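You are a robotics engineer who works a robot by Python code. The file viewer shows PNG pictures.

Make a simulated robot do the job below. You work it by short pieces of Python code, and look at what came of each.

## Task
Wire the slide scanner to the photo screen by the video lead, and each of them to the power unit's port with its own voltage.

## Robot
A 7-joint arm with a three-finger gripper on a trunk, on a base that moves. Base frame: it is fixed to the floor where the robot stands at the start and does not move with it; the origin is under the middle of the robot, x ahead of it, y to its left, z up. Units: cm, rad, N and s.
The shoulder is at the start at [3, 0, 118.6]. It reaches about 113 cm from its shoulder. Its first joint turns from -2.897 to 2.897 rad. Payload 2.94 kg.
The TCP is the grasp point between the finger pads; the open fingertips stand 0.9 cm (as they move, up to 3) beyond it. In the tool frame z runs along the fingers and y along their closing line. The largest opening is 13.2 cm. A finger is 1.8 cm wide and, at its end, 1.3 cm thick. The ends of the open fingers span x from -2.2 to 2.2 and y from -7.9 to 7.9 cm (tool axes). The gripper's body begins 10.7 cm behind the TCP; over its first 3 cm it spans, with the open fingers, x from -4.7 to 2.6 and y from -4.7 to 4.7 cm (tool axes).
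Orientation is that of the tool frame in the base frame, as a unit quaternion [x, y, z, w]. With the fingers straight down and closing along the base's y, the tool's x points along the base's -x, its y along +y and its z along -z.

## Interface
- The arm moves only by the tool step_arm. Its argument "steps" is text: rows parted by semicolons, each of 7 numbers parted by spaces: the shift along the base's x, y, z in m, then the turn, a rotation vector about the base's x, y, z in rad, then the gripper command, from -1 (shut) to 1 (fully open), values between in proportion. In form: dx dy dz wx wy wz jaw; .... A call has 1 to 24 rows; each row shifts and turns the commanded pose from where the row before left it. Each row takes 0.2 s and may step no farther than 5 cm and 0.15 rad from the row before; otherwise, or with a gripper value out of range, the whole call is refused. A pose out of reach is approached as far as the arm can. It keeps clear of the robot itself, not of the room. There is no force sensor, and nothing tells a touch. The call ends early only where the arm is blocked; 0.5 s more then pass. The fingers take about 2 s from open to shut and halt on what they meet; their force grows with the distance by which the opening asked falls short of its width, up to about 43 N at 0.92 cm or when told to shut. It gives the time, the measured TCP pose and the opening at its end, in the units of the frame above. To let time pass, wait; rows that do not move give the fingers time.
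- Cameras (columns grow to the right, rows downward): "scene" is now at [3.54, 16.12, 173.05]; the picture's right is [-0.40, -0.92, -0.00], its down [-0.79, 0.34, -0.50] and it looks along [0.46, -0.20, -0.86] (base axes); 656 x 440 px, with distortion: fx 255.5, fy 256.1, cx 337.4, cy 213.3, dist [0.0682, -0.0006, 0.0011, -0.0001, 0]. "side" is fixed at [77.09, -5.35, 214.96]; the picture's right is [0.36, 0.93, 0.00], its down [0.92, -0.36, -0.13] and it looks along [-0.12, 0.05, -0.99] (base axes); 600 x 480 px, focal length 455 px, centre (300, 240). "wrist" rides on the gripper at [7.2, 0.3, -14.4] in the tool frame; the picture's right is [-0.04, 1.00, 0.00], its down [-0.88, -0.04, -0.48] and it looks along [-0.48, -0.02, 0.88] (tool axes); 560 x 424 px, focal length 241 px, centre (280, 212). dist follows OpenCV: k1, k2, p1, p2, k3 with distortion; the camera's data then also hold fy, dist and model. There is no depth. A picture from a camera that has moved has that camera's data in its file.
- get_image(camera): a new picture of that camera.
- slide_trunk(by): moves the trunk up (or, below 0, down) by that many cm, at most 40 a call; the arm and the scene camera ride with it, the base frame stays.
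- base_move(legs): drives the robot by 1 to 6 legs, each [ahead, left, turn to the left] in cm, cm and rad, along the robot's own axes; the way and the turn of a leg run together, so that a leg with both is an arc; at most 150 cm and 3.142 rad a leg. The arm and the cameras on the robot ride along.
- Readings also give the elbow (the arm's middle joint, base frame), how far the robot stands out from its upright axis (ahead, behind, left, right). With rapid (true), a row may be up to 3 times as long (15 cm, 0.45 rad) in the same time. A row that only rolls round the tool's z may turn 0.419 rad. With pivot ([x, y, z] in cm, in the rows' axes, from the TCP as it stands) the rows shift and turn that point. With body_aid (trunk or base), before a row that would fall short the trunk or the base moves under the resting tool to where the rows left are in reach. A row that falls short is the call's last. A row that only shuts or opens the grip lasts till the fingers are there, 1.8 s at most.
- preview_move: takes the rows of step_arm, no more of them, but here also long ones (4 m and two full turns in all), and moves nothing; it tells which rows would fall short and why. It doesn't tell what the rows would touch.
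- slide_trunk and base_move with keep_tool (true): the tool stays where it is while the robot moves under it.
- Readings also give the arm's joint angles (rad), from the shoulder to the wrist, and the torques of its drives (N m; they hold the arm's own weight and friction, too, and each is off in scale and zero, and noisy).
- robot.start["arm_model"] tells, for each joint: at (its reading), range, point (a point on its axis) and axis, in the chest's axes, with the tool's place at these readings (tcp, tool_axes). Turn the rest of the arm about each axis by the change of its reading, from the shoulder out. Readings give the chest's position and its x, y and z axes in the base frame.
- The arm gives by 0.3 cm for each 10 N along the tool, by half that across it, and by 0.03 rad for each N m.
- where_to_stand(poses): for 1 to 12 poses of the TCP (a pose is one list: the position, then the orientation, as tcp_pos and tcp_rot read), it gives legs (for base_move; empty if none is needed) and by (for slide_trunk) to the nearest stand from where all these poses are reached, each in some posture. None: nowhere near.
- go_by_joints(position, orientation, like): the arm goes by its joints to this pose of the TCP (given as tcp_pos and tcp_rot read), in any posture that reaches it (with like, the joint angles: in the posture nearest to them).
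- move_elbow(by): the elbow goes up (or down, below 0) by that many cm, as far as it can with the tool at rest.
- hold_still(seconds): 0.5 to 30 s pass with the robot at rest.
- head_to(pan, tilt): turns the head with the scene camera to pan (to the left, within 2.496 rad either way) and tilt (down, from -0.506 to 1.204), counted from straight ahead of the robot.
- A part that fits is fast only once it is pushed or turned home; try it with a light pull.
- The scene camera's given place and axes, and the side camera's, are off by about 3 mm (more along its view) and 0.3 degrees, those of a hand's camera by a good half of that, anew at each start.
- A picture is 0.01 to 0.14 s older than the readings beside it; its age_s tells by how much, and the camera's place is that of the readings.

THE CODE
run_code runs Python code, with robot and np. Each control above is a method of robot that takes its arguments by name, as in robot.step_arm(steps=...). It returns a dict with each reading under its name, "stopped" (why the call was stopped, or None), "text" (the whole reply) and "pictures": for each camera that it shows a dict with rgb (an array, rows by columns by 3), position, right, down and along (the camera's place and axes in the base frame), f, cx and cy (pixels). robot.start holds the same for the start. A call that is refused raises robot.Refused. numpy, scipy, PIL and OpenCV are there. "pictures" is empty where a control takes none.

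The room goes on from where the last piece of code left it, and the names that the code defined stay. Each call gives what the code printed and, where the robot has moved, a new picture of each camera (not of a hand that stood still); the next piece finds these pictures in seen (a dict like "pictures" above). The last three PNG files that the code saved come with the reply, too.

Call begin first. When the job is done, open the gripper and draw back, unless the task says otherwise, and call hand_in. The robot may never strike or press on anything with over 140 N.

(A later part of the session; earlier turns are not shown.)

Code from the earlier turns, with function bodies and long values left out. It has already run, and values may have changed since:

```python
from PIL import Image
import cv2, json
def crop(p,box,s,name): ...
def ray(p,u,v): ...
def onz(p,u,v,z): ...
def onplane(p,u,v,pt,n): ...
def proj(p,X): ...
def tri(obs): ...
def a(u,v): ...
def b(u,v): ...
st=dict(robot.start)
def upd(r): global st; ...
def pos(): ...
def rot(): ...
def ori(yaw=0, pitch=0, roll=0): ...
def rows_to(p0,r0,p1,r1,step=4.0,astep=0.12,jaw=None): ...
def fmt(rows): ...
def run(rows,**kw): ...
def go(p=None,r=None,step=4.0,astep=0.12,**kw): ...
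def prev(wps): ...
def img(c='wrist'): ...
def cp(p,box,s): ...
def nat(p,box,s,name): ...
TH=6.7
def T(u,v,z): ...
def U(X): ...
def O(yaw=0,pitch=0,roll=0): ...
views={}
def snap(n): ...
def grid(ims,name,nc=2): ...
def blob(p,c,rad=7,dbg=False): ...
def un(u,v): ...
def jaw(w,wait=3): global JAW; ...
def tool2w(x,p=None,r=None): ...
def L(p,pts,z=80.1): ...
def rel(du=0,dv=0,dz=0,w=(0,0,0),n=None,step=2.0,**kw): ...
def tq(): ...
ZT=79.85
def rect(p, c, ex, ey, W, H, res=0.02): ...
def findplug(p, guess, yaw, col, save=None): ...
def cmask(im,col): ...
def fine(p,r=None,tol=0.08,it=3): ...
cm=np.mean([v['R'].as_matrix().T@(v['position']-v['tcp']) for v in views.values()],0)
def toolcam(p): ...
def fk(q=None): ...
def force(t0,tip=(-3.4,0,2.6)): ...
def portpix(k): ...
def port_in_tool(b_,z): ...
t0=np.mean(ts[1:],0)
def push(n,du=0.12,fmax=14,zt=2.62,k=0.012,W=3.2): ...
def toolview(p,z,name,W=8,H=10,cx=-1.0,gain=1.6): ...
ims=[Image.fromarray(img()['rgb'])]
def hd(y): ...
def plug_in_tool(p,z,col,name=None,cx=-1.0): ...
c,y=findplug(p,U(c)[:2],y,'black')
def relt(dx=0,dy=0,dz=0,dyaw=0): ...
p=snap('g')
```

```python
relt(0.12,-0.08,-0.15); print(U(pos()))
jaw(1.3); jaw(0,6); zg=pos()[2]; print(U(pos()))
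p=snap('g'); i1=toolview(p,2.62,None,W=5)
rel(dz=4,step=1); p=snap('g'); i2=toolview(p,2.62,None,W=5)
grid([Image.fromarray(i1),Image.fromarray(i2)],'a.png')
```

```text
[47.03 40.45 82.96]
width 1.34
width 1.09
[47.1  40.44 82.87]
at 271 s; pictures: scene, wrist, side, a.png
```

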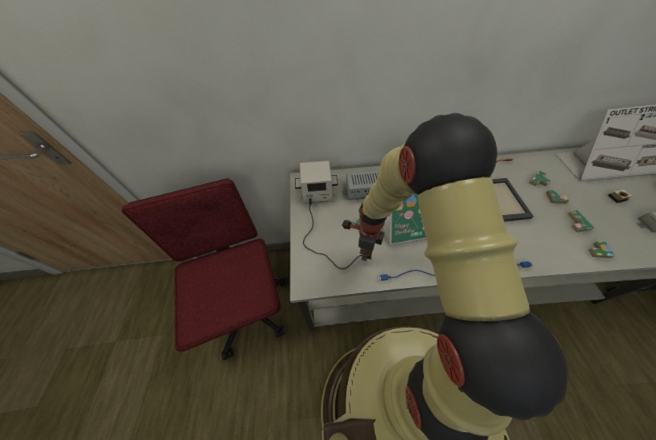

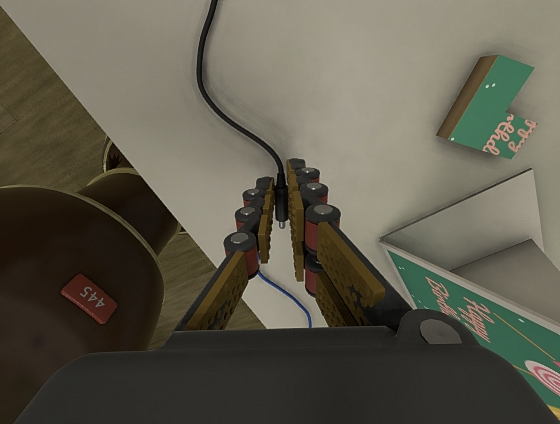

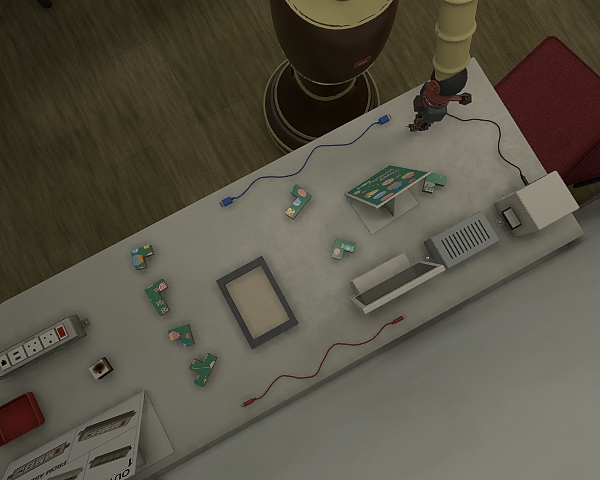

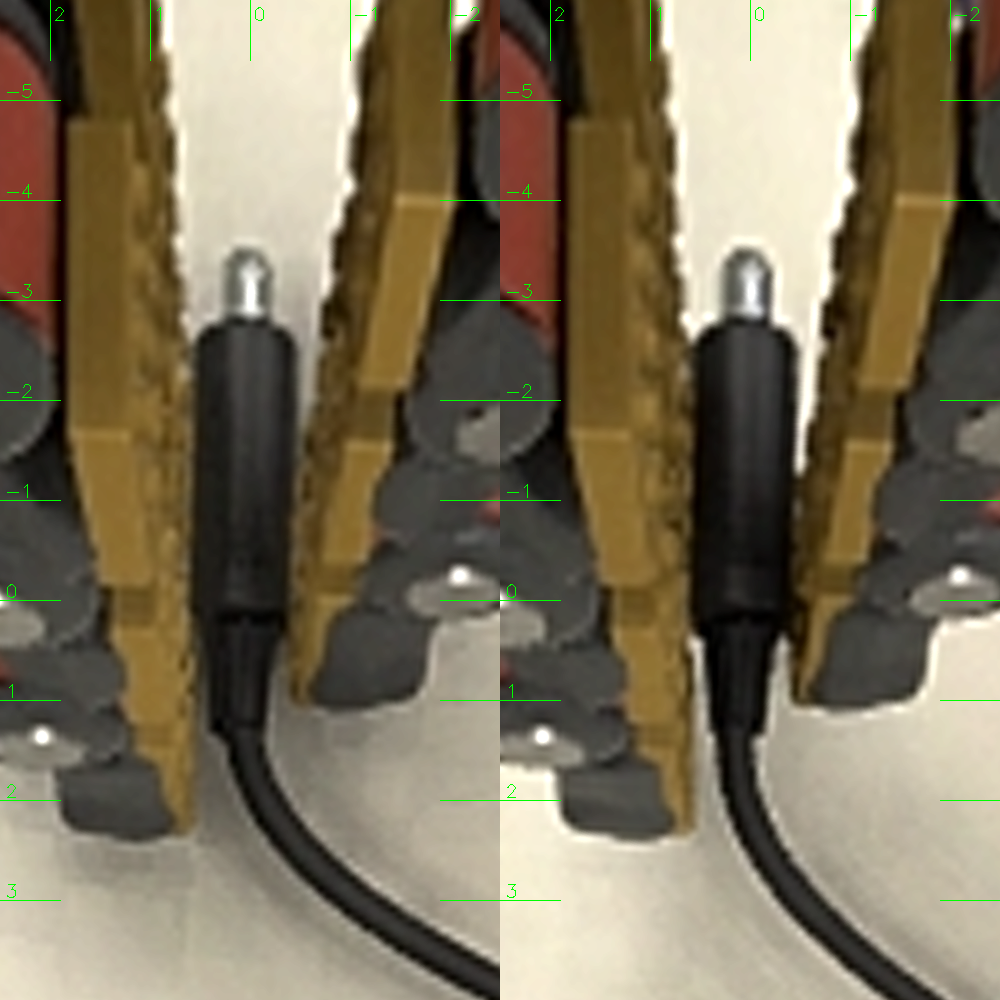

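```python
go(T(49,43,98),step=1.5)
go(T(58,46,105),O(-50,0),step=1.5,astep=0.07)
go(T(71,42,105),O(0,0),step=1.5,astep=0.07)
go(T(73,36,103),O(0,0),step=1.5)
go(T(73,35,94),O(0,0),step=1.2)
```

```text
at [43.71 48.51 97.78] err [ 0.06  0.09 -0.22] [0. 0. 0.] w 1.09
at [ 52.4   52.39 105.01] err [ 0.16 -0.06  0.01] [0.1 0.1 0.1] w 1.09
at [ 65.63  50.01 104.94] err [ 0.02  0.01 -0.06] [0.  0.  0.1] w 1.09
at [ 68.13  44.26 103.07] err [-0.17 -0.01  0.07] [-0.1 -0.1 -0. ] w 1.09
at [68.45 43.19 93.97] err [ 0.03 -0.09 -0.03] [ 0.  -0.1 -0. ] w 1.09
at 283 s; pictures: scene, wrist, side
```

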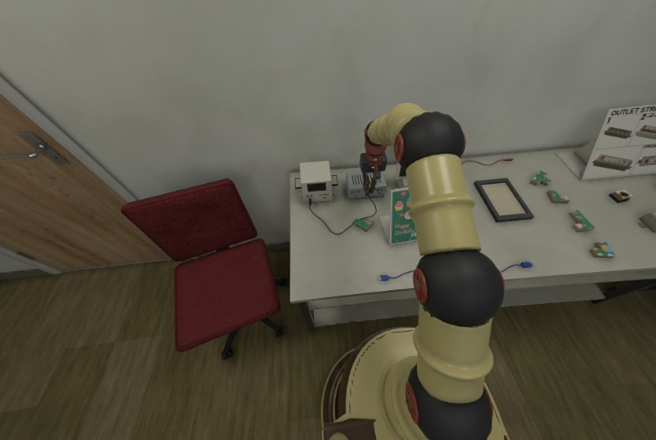

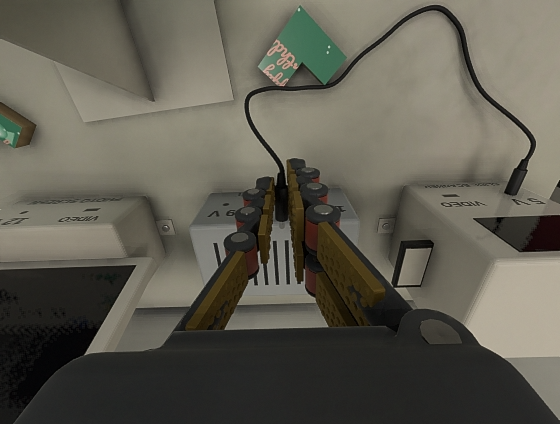

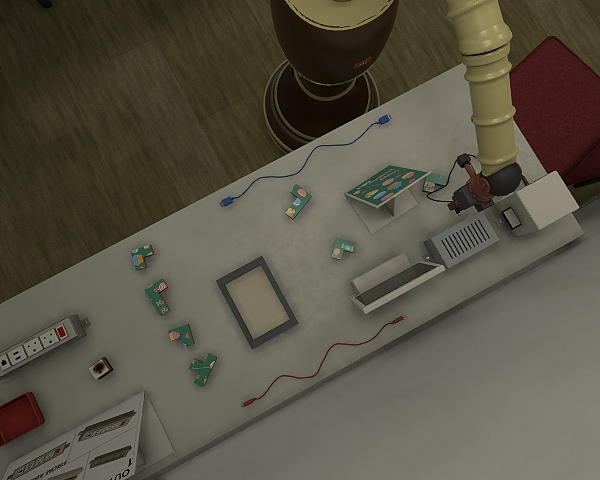

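```python
go(T(73,34.1,86.45),O(0,0),step=1.2); fine(T(73,34.1,86.42),O(0,0))
def approach(k,zt,ypin,xgoal=-4.0,zgoal=86.42):
    global t0
    ts=[]; zs=[]
    for i in range(6):
        p,b_=portpix(k); x,y=port_in_tool(b_,zt); ts.append(tq()); zs.append((pos()[2]+p['position'][2]-rot().apply(cm)[2])/2)
        print(U(pos()),'port in tool',x,y,'z',round(zs[-1],2))
        if x>xgoal-0.08 and abs(y-ypin)<0.04: break
        rel(du=float(np.clip(xgoal-x,0,0.35)),dv=(y-ypin)*0.7,dz=float(np.clip((zgoal-np.mean(zs[-2:]))*0.4,-.1,.1)))
    t0=np.mean(ts[-3:],0)
    return p
p=approach('p5',2.57,0.03)
toolview(p,2.57,'a.png');
```

```text
at [68.74 42.55 86.69] err [0.22 0.17 0.24] [-0.1 -0.1 -0. ] w 1.09
fine [73.05 34.07 86.41] [ 0.05 -0.03 -0.01] [-0.1 -0.2 -0. ]
[73.05 34.07 86.41] port in tool -4.84 0.08 z 86.43
[73.55 34.15 86.4 ] port in tool -4.31 0.03 z 86.48
[73.7  34.02 86.3 ] port in tool -4.15 0.11 z 86.35
[73.87 34.01 86.29] port in tool -4.14 0.12 z 86.3
[74.05 34.18 86.32] port in tool -3.83 0.0 z 86.32
at 290 s; pictures: scene, wrist, side, a.png
```

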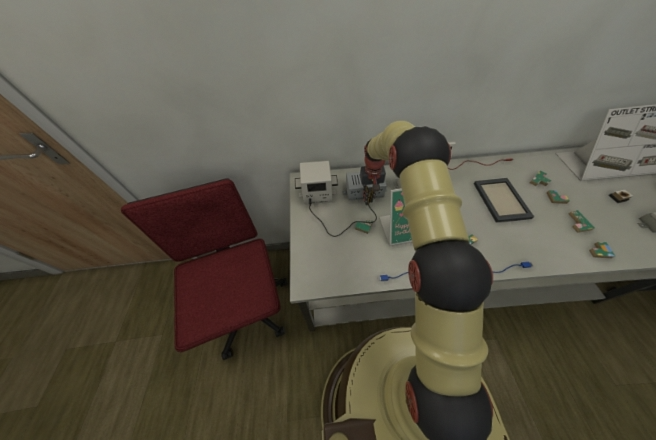

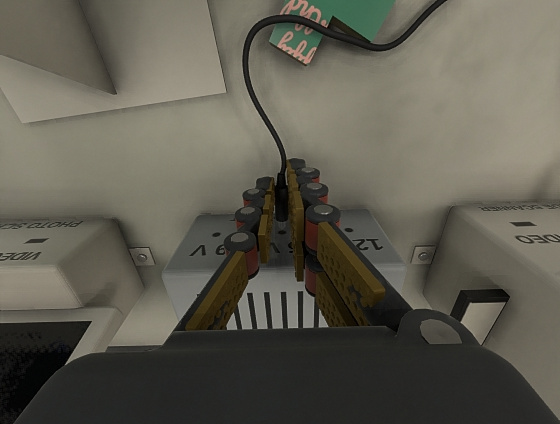

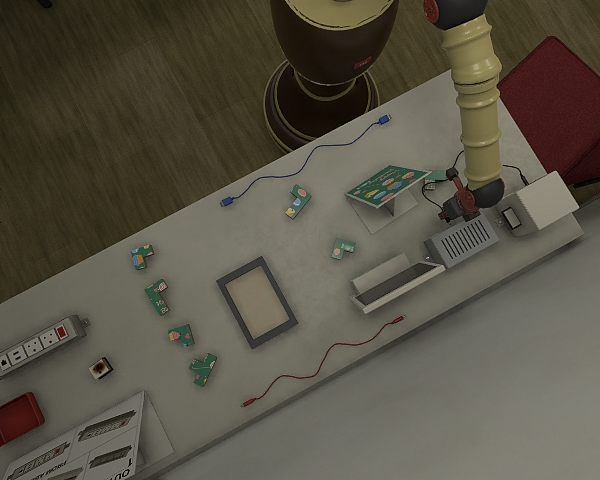

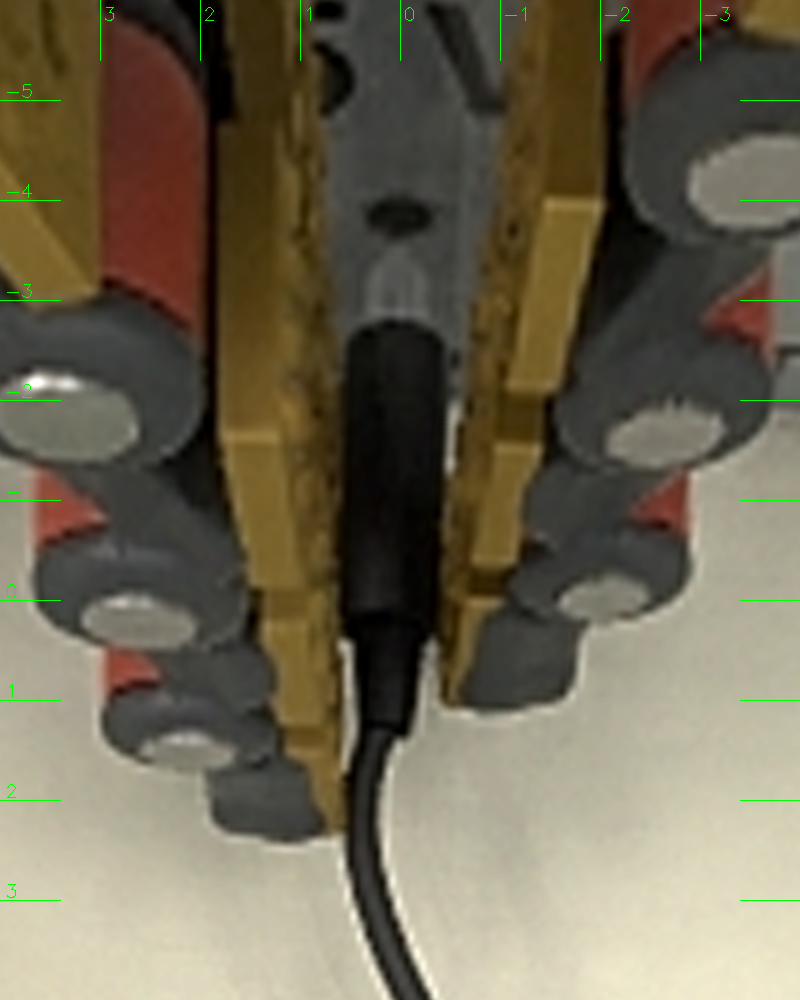

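```python
push(12,du=0.13,fmax=9,zt=2.57)
```

```text
0 [74.25 34.08 86.44] [ 0.1 -0.1  0.9] 1.09
1 [74.28 34.08 86.44] [ 0.   0.2 -0.1] 1.09
2 [74.42 34.23 86.4 ] [-0.2  0.3 -0.2] 1.09
3 [74.48 34.25 86.43] [ 0.8  1.7 -0.6] 1.09
4 [74.48 34.22 86.28] [2.  2.2 0. ] 1.09
5 [74.61 34.22 86.37] [ 2.8  1.6 -0.4] 1.09
6 [74.82 34.13 86.46] [ 5.2  1.3 -2.5] 1.09
7 [74.91 34.08 86.43] [ 6.3  0.9 -2.9] 1.09
8 [74.93 34.08 86.44] [ 6.7 -0.6 -1.1] 1.09
9 [74.92 34.1  86.47] [ 8.9 -1.3 -0.4] 1.09
10 [74.98 33.97 86.45] [10.7  0.4 -0.6] 1.09
at 295 s; pictures: scene, wrist, side, a.png
```

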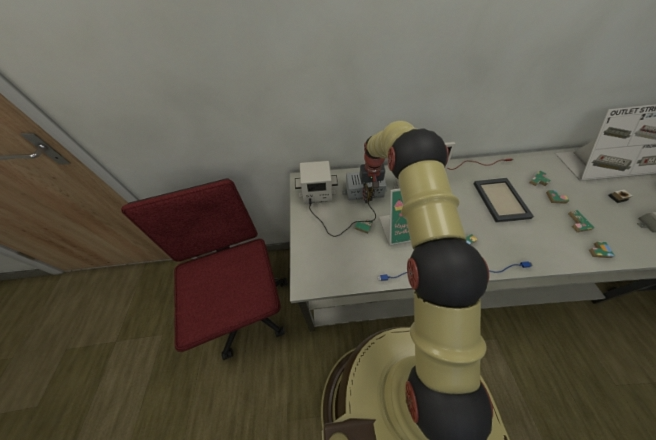

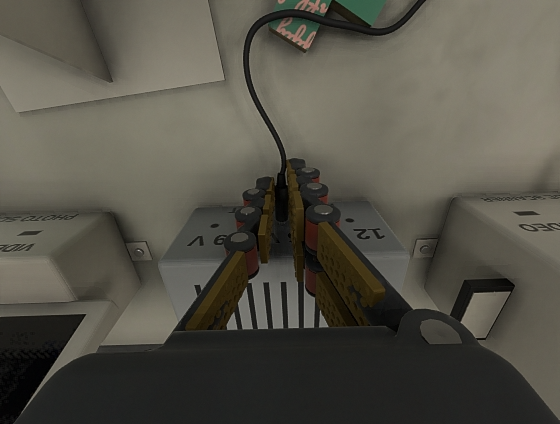

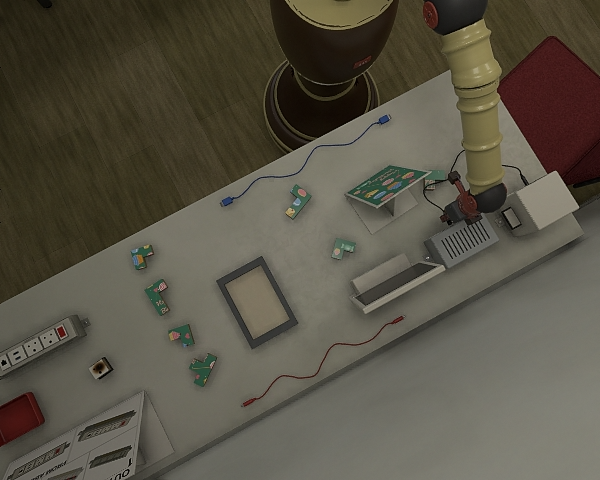

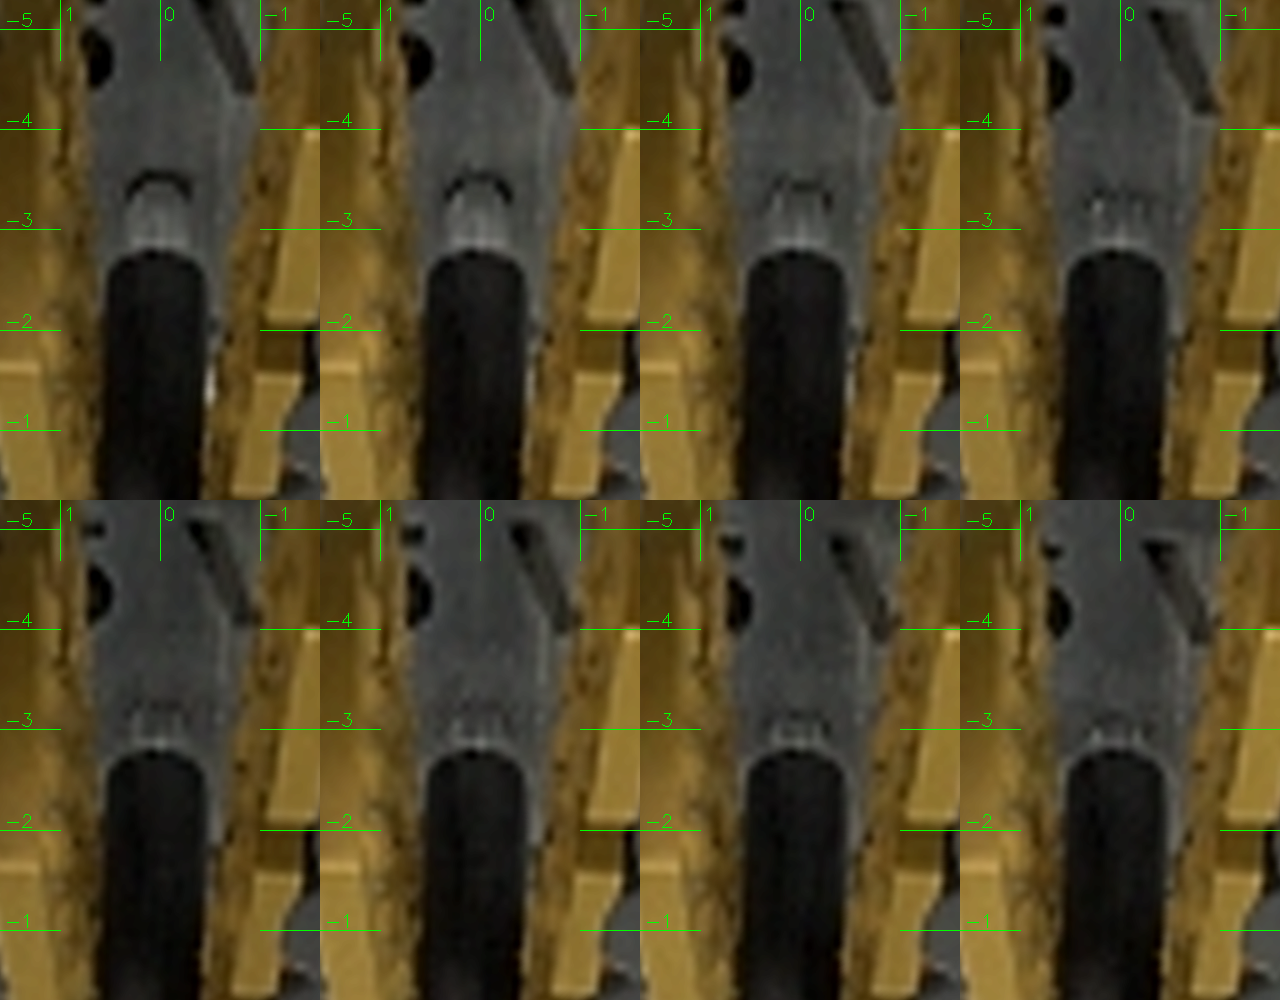

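```python
push(8,du=0.12,fmax=15,zt=2.57)
def pulltest():
    u0=U(pos())[0]
    for i in range(14):
        rel(du=-0.12); F=force(t0); print('pull',U(pos()),F)
        if F[0]<-2.0 or U(pos())[0]<u0-0.3: break
    rel(du=0.13,dz=-np.clip(F[2]*0.015,-.08,.08)); print('rest',U(pos()),force(t0))
if U(pos())[0]>75.25: pulltest()
```

```text
0 [75.25 34.01 86.34] [ 9.8  0.8 -1.3] 1.09
1 [75.41 34.03 86.49] [ 9.4  0.9 -0.2] 1.09
2 [75.43 34.12 86.38] [11.  -1.  -0.8] 1.09
3 [75.43 34.13 86.39] [14.5  0.3 -2.8] 1.09
4 [75.44 34.12 86.39] [16.9 -1.1 -3.2] 1.09
pull [75.44 34.12 86.39] [16.   1.  -3.1]
pull [75.44 34.12 86.39] [13.9 -1.6 -2.4]
pull [75.43 34.12 86.38] [11.8  1.1 -1.9]
pull [75.42 34.11 86.37] [ 6.2 -0.3  0.1]
pull [75.42 34.11 86.36] [ 2.8 -0.2  1.6]
pull [75.41 34.13 86.36] [1.1 1.5 5.1]
pull [75.41 34.13 86.36] [-1.7  0.2  6.4]
pull [75.4  34.13 86.36] [-5.5  0.5  8.5]
rest [75.4  34.13 86.37] [-3.2  1.6  5.1]
at 301 s; pictures: scene, wrist, side, a.png
```

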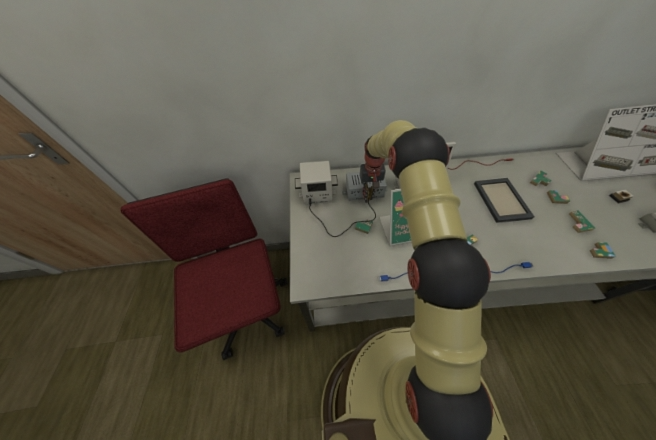

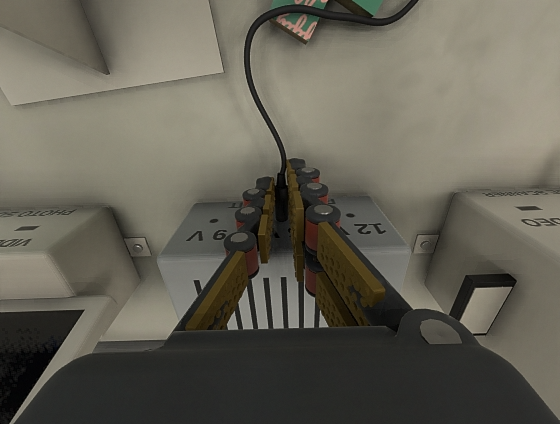

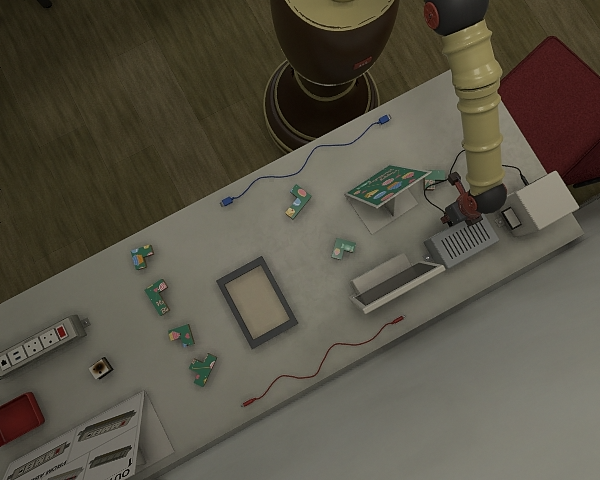

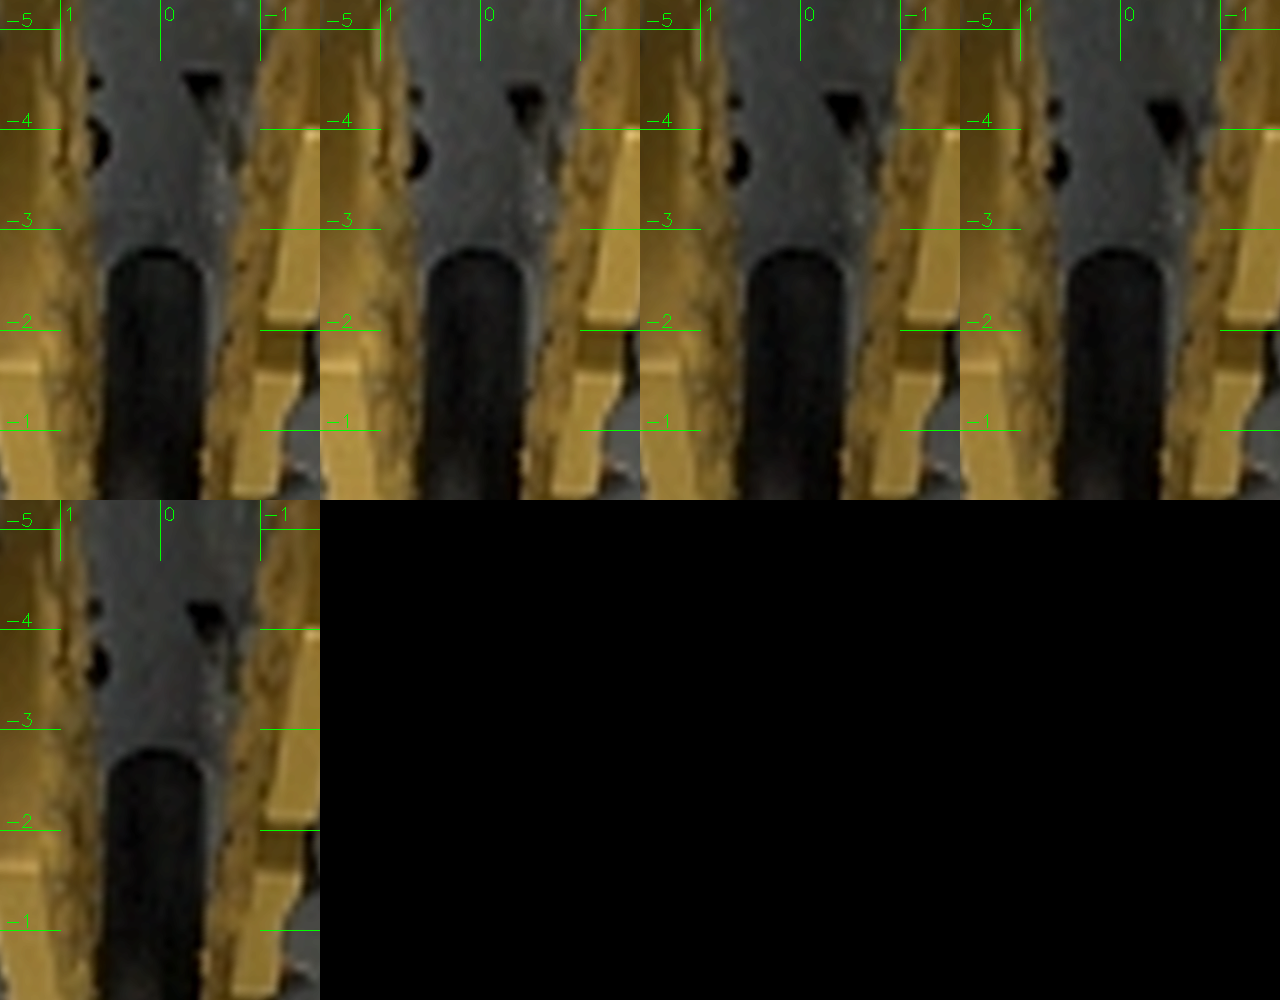

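```python
rel(du=0.12,dz=-0.05); print(force(t0))
jaw(3.6,4); rel(du=-0.5,dz=0.3); rel(dz=4,du=-0.7)
go(T(73.5,36,110),O(0,0),step=3)
jaw(13.2)
go(T(40,30,112),O(0,0)); snap('u0')
go(T(32,-5,112),O(0,10)); snap('u1')
grid([Image.fromarray(views[k]['rgb']) for k in('u0','u1')],'a.png')
```

```text
[-0.2 -0.6  2.2]
width 3.63
at [ 68.62  44.21 110.1 ] err [-0.18 -0.12  0.1 ] [0.  0.  0.1] w 3.63
width 13.17
at [ 36.28  34.37 111.75] err [ 0.05 -0.09 -0.25] [-0.1 -0.1  0.1] w 13.17
at [ 32.46  -1.11 112.17] err [0.1  0.12 0.17] [ 0.2 -0.1 -0.1] w 13.19
at 314 s; pictures: scene, wrist, side, a.png
```

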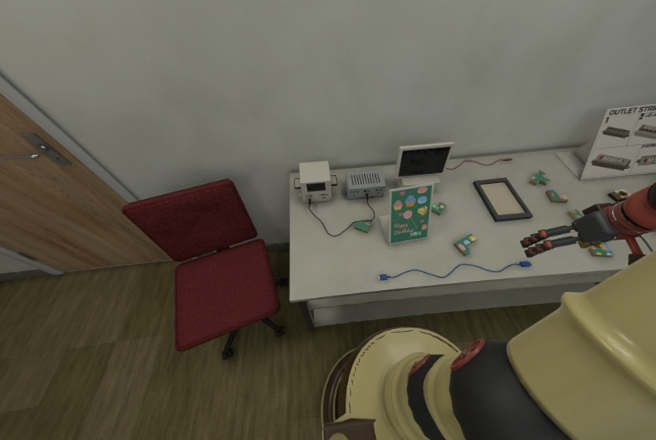

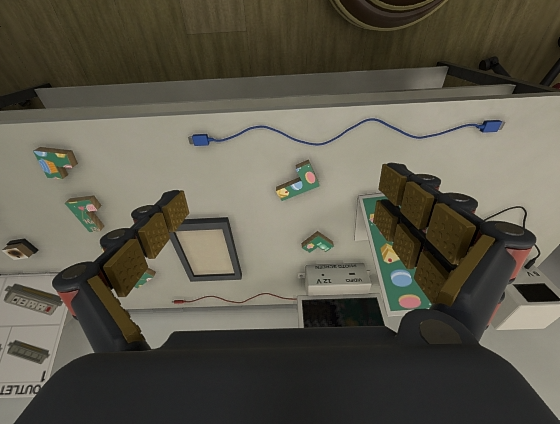

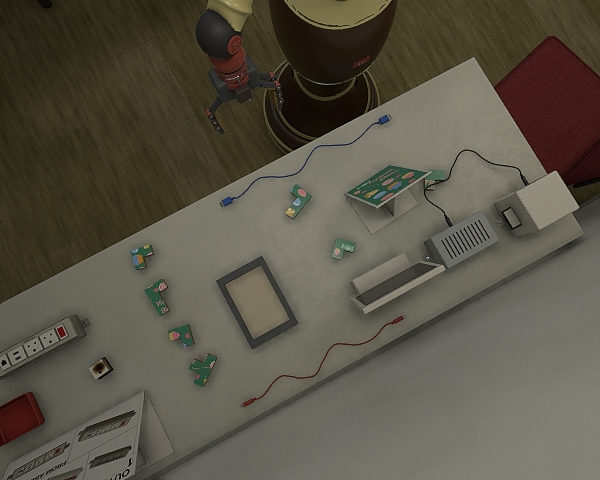

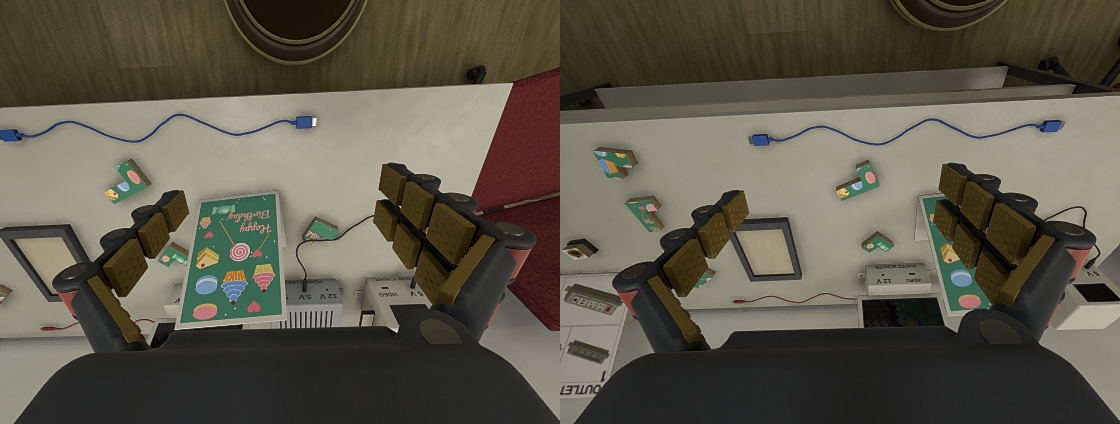

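```python
X,e=tri([(seen['wrist'],448,66),(seen['scene'],314,326)]);print('panel corner',U(X),e)
print('red', [U(onz(seen['side'],*c_,80.35)) for c_ in [(243,405.5),(252,401)]])
rp=st['robot x, y, heading']; print(U([rp[0],rp[1],0]),np.degrees(rp[2]))
print(robot.where_to_stand(poses=[list(T(95,-40,83))+list(O(-90,0).as_quat())]))
r=upd(robot.base_move(legs=[[0,-72,0]])); print(r['text'])
rp=st['robot x, y, heading']; print(U([rp[0],rp[1],0]))
```

```text
panel corner [40.86 65.23 10.38] [[-0.1, 1.1], [0.1, 0.7]]
red [array([ 95.18, -42.99,  80.35]), array([ 95.29, -40.16,  80.35])]
[ 0.22 36.81  0.  ] 6.589014644004467
{'stopped': None, 'text': 'legs: None\nby: None', 'legs': None, 'by': None, 'pictures': {}}
clock: 319.0
tcp_pos: [40.0, -73.61, 112.25]
tcp_rot: [-0.054, 0.995, 0.006, 0.088]
gripper_width: 13.19
joint angles: [1.047, -0.054, 0.501, 1.758, 0.208, 0.859, -1.18]
joint torques: [0.07, -18.3, -18.54, -13.26, 0.44, -0.1, -0.05]
elbow: [14.03, -44.94, 159.75]
trunk travel left (down, up): [-25.5, 28.5]
robot x, y, heading: [4.03, -35.34, 0.108]
stands out: [34.5, 27.2, 27.2, 50.4]
chest position: [4.13, -35.73, 119.12]
chest axes: [[0.9946, 0.1038, -0.0021], [-0.1038, 0.9946, 0.0011], [0.0022, -0.0009, 1.0]]
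head pan, tilt: [-0.099, 0.949]
[ -0.12 -35.57   0.  ]
at 319 s; pictures: scene, wrist, side
```

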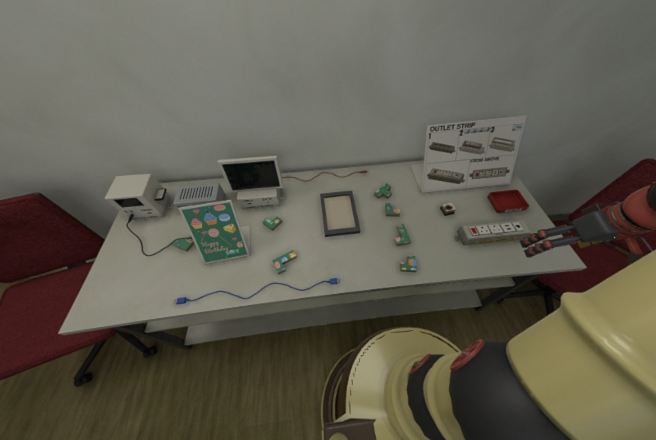

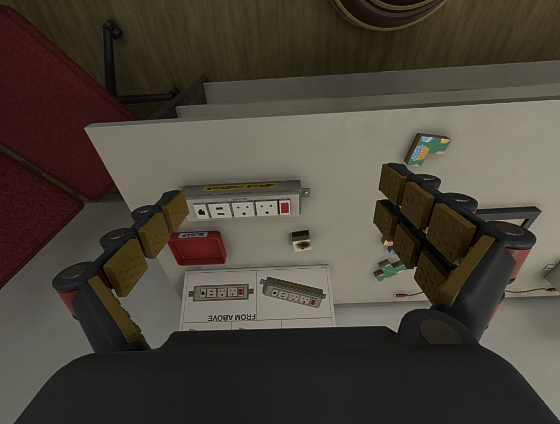

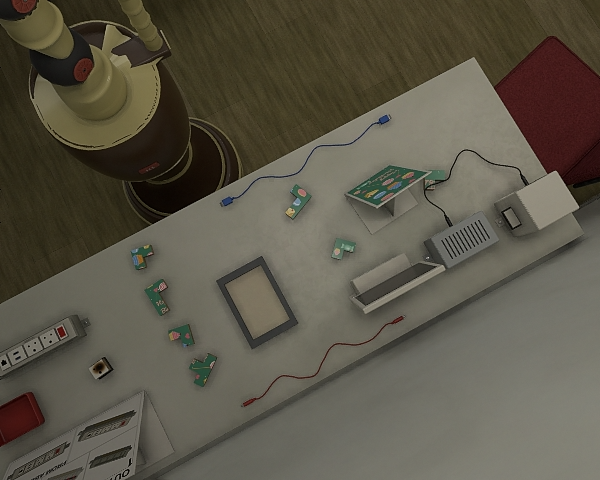

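```python
go(T(50,-42,112),O(0,0)); jaw(3.5)
r=upd(robot.base_move(legs=[[9,0,0]])); rp=st['robot x, y, heading']; print(U([rp[0],rp[1],0]),r['stopped'])
upd(robot.slide_trunk(by=-6)); print(U(pos()))
prev([(T(80,-41,100),O(-90,0,5)),(T(92,-41,92),O(-90,0,8)),(T(95,-40.5,86),O(-90,0,5)),(T(95,-40.5,83),O(-90,0,5))])
go(T(80,-41,100),O(-90,0,5)); snap('r0')
go(T(90,-41,92),O(-90,0,10),step=2); snap('r1')
```

```text
at [ 54.38 -36.02 112.2 ] err [-0.18 -0.14  0.2 ] [-0.2 -0.1 -0. ] w 13.18
width 3.5
[  9.06 -36.26   0.  ] None
[ 59.13 -42.06 106.17]
every row is in reach
at [ 84.06 -31.37  99.74] err [-0.18  0.02 -0.26] [ 0.1  0.1 -0. ] w 3.5
at [ 94.24 -30.24  92.24] err [ 0.07 -0.02  0.24] [-0.1  0.1 -0. ] w 3.5
at 333 s; pictures: scene, wrist, side
```

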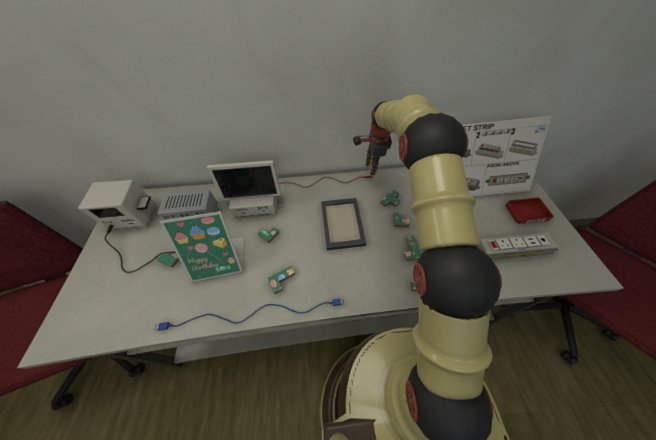

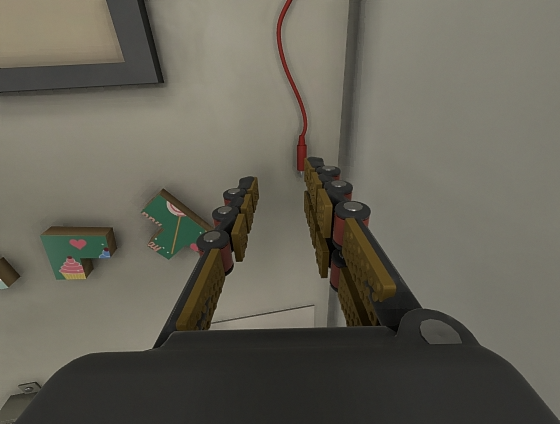

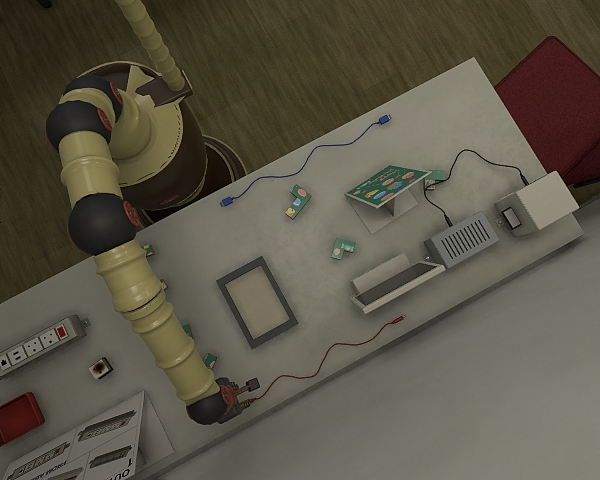

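```python
c,y=findplug(views['r1'],(95.2,-41),-90,'red')
print('back edge',U(onz(views['r1'],343,100,ZT)))
Rg=O(y,0,5)
g=c+hd(y)*1.3-Rg.apply([-2.47,0.06,2.7])
print(U(g))
jaw(2.6)
go(g+[0,0,3],Rg,step=1.5)
p=snap('g'); c,y=findplug(p,U(c)[:2],y,'red')
go(g+[0,0,0.5],Rg,step=1); 
p=snap('g'); plug_in_tool(p,(pos()[2]-80.35)/np.cos(0.087),'red','a.png')
```

```text
plug centre [ 94.49 -41.13  80.35] yaw -93.0 len -1.64..1.72 wid 1.14
back edge [ 99.21 -35.72  79.85]
[ 94.25 -39.94  83.03]
width 2.63
at [ 98.46 -28.77  85.98] err [ 0.19 -0.1  -0.05] [-0.  -0.   0.2] w 2.63
plug centre [ 94.66 -41.3   80.35] yaw -90.1 len -1.77..1.69 wid 1.10
at [ 98.1  -28.72  83.32] err [-0.17 -0.05 -0.21] [ 0.1 -0.1  0.2] w 2.63
front sil x -2.96 y 0.40  yaw(left+) 2.2 width 1.04
at 338 s; pictures: scene, wrist, side, a.png
```

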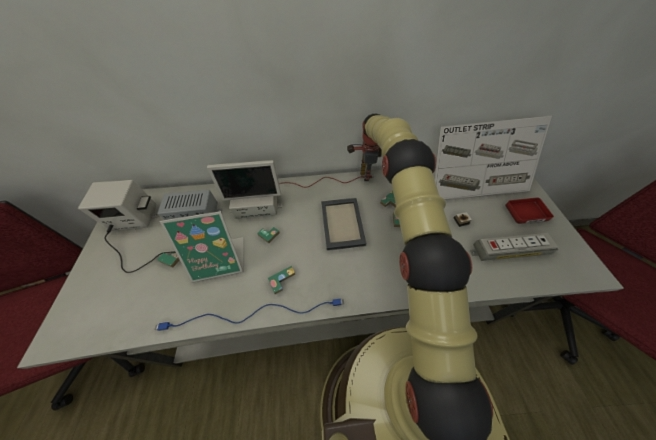

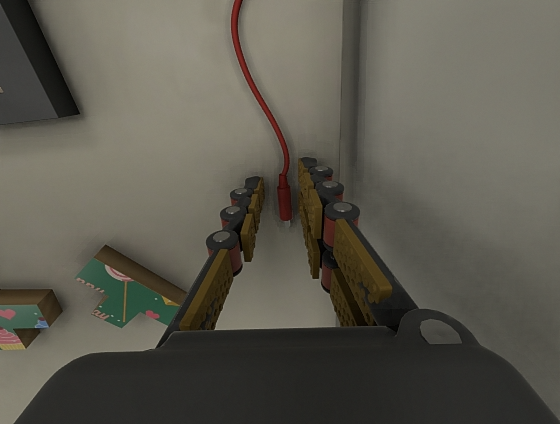

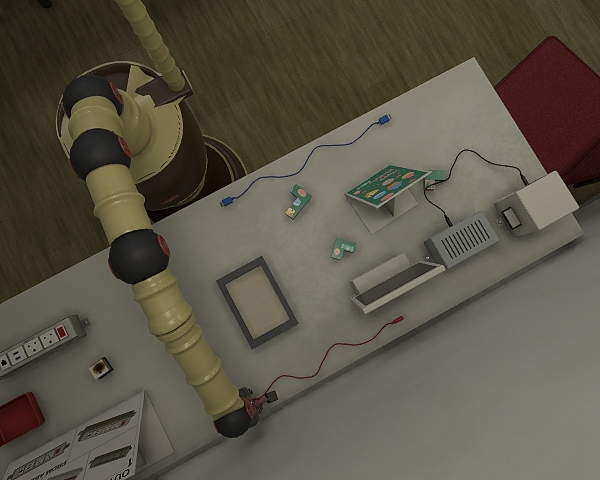

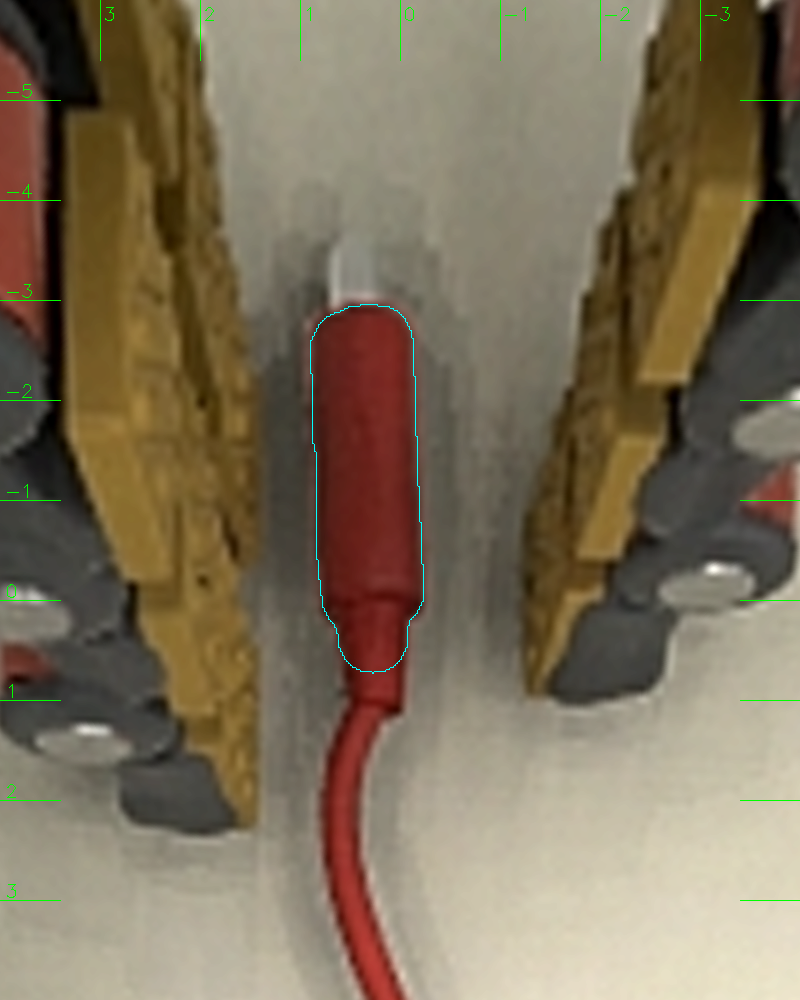

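```python
t0=tq()
relt(-0.2,0.27,-0.25,2.2); print(U(pos()),force(t0,(0,0,3)))
p=snap('g'); xf,yf,yw=plug_in_tool(p,2.7,'red')
if abs(xf+2.76)>0.07 or abs(yf-0.06)>0.08: relt(xf+2.76,yf-0.06,0); print(U(pos()))
jaw(1.3); jaw(0,6); print(U(pos()),force(t0,(0,0,3)))
p=snap('g'); i1=toolview(p,2.68,None,W=5)
rel(dz=3,du=-0.5,step=1); p=snap('g'); i2=toolview(p,2.68,None,W=5)
grid([Image.fromarray(i1),Image.fromarray(i2)],'a.png')
```

```text
[ 94.24 -40.14  83.18] [ 0.3 -0.1 -0.9]
front sil x -2.92 y 0.10  yaw(left+) 0.4 width 1.05
[ 94.26 -40.2   83.24]
width 1.34
width 1.05
[ 94.33 -40.25  83.23] [-0.4 -0.3  1.2]
at 344 s; pictures: scene, wrist, side, a.png
```

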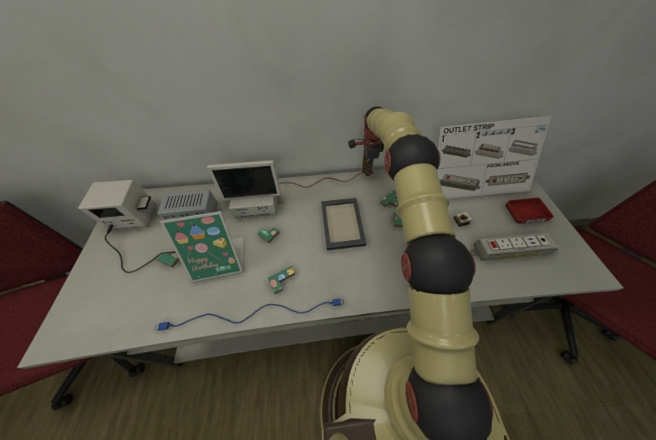

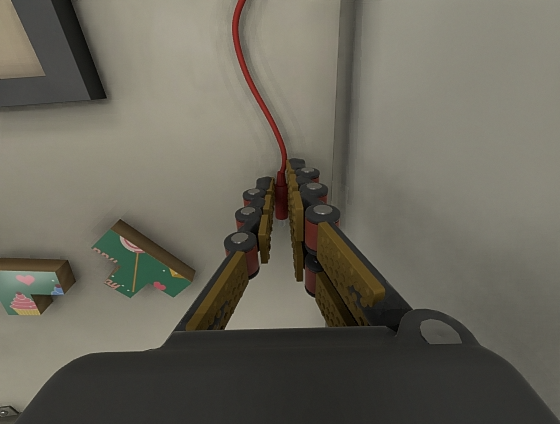

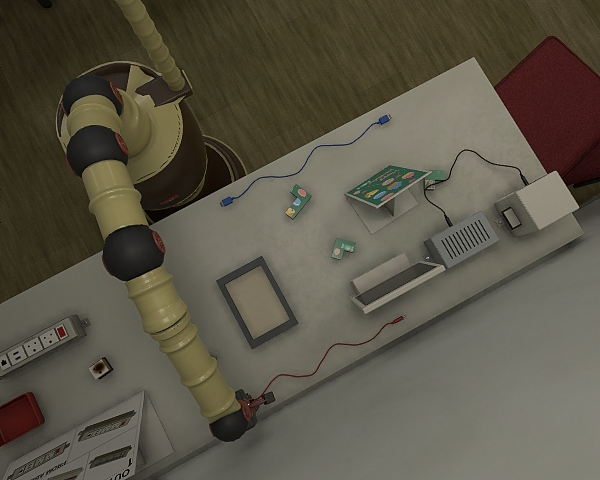

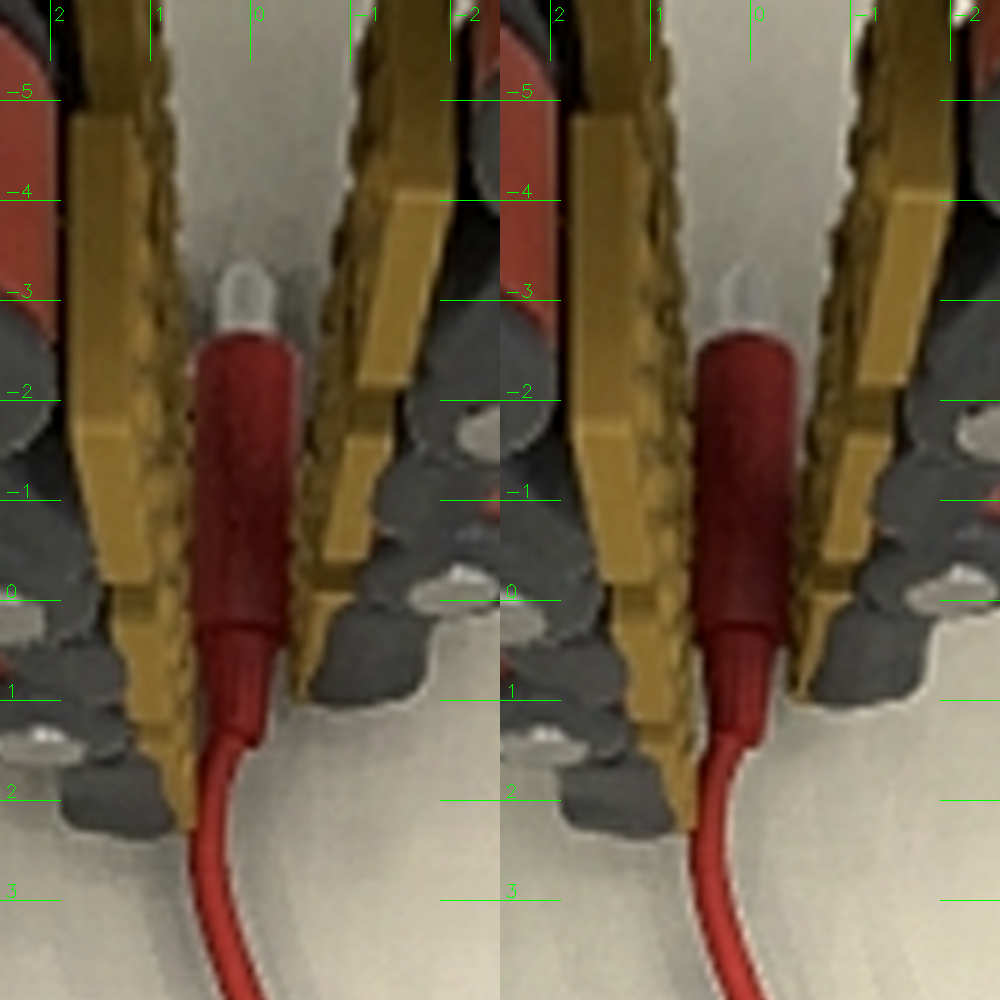

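```python
rel(dz=-3,du=0.5,step=1); print(U(pos()))
jaw(2.0); t0=tq()
for i in range(4):
    rel(dz=-0.1); F=force(t0,(0,0,3)); print(U(pos()),F)
    if pos()[2]<83.03 or F[2]<-1.8: break
p=snap('g'); xf,yf,yw=plug_in_tool(p,pos()[2]-80.34,'red','a.png')
```

```text
[ 94.29 -40.2   83.16]
width 2.01
[ 94.34 -40.3   83.19] [0.5 0.  0.2]
[ 94.42 -40.39  83.  ] [ 0.4 -0.   0.6]
front sil x -2.64 y -0.01  yaw(left+) -0.6 width 1.05
at 347 s; pictures: scene, wrist, side, a.png
```

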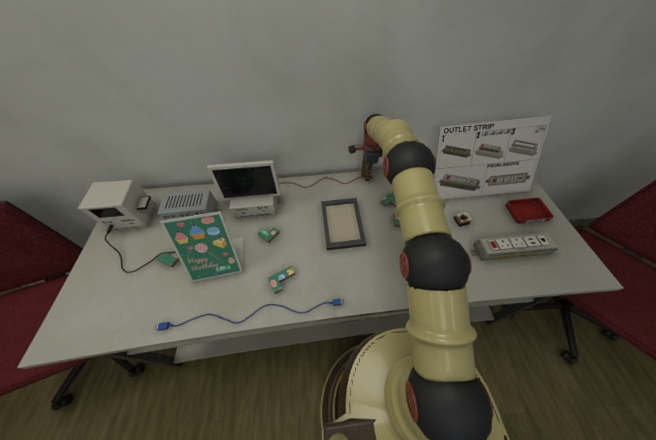

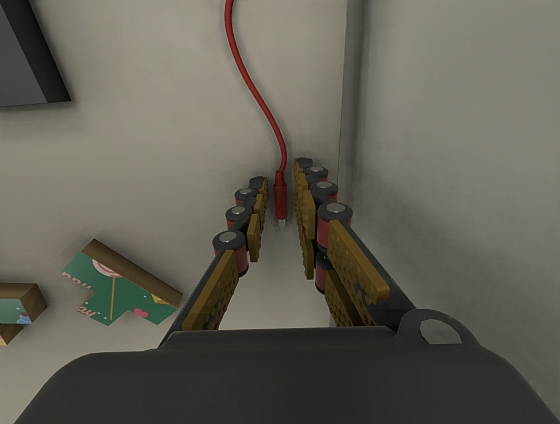

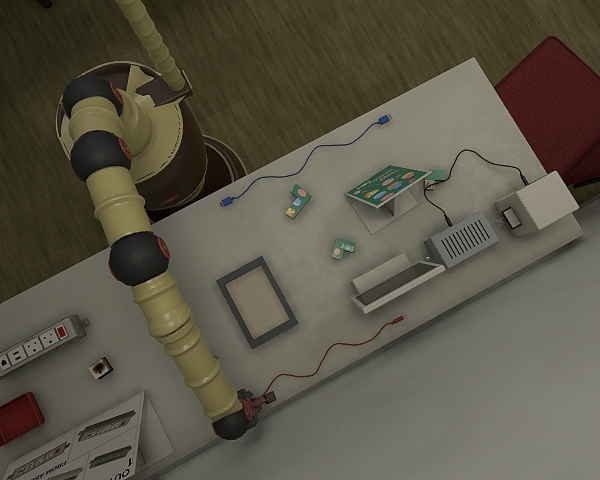

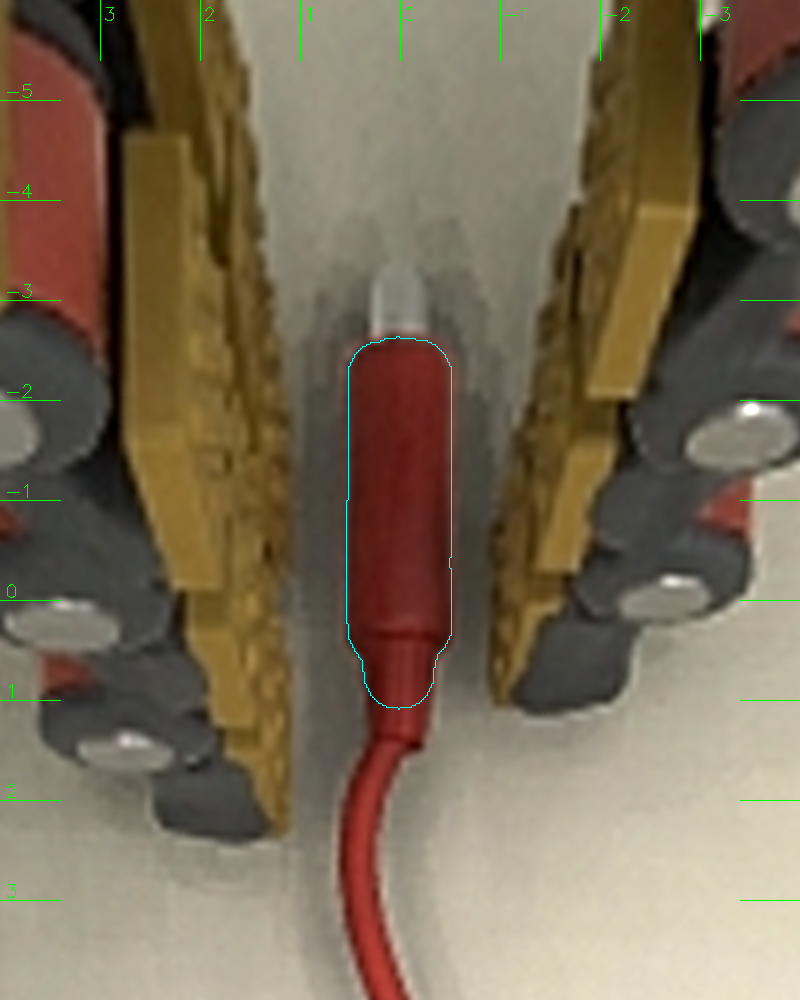

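```python
relt(0.11,-0.04,0); jaw(1.3); jaw(0,6); print(U(pos()),force(t0,(0,0,3)))
p=snap('g'); i1=toolview(p,2.66,None,W=5)
rel(dz=3,du=-0.5,step=1); p=snap('g'); i2=toolview(p,2.66,None,W=5)
grid([Image.fromarray(i1),Image.fromarray(i2)],'a.png')
go(T(91,-41,95),step=1.5)
upd(robot.slide_trunk(by=16)); upd(robot.slide_trunk(by=16)); print(U(pos()))
```

```text
width 1.31
width 1.06
[ 94.41 -40.2   83.1 ] [0.1 0.  0.2]
at [ 95.25 -30.23  94.89] err [ 0.09 -0.13 -0.11] [-0.   0.5 -0.2] w 1.06
[ 91.06 -41.02 126.86]
at 360 s; pictures: scene, wrist, side, a.png
```

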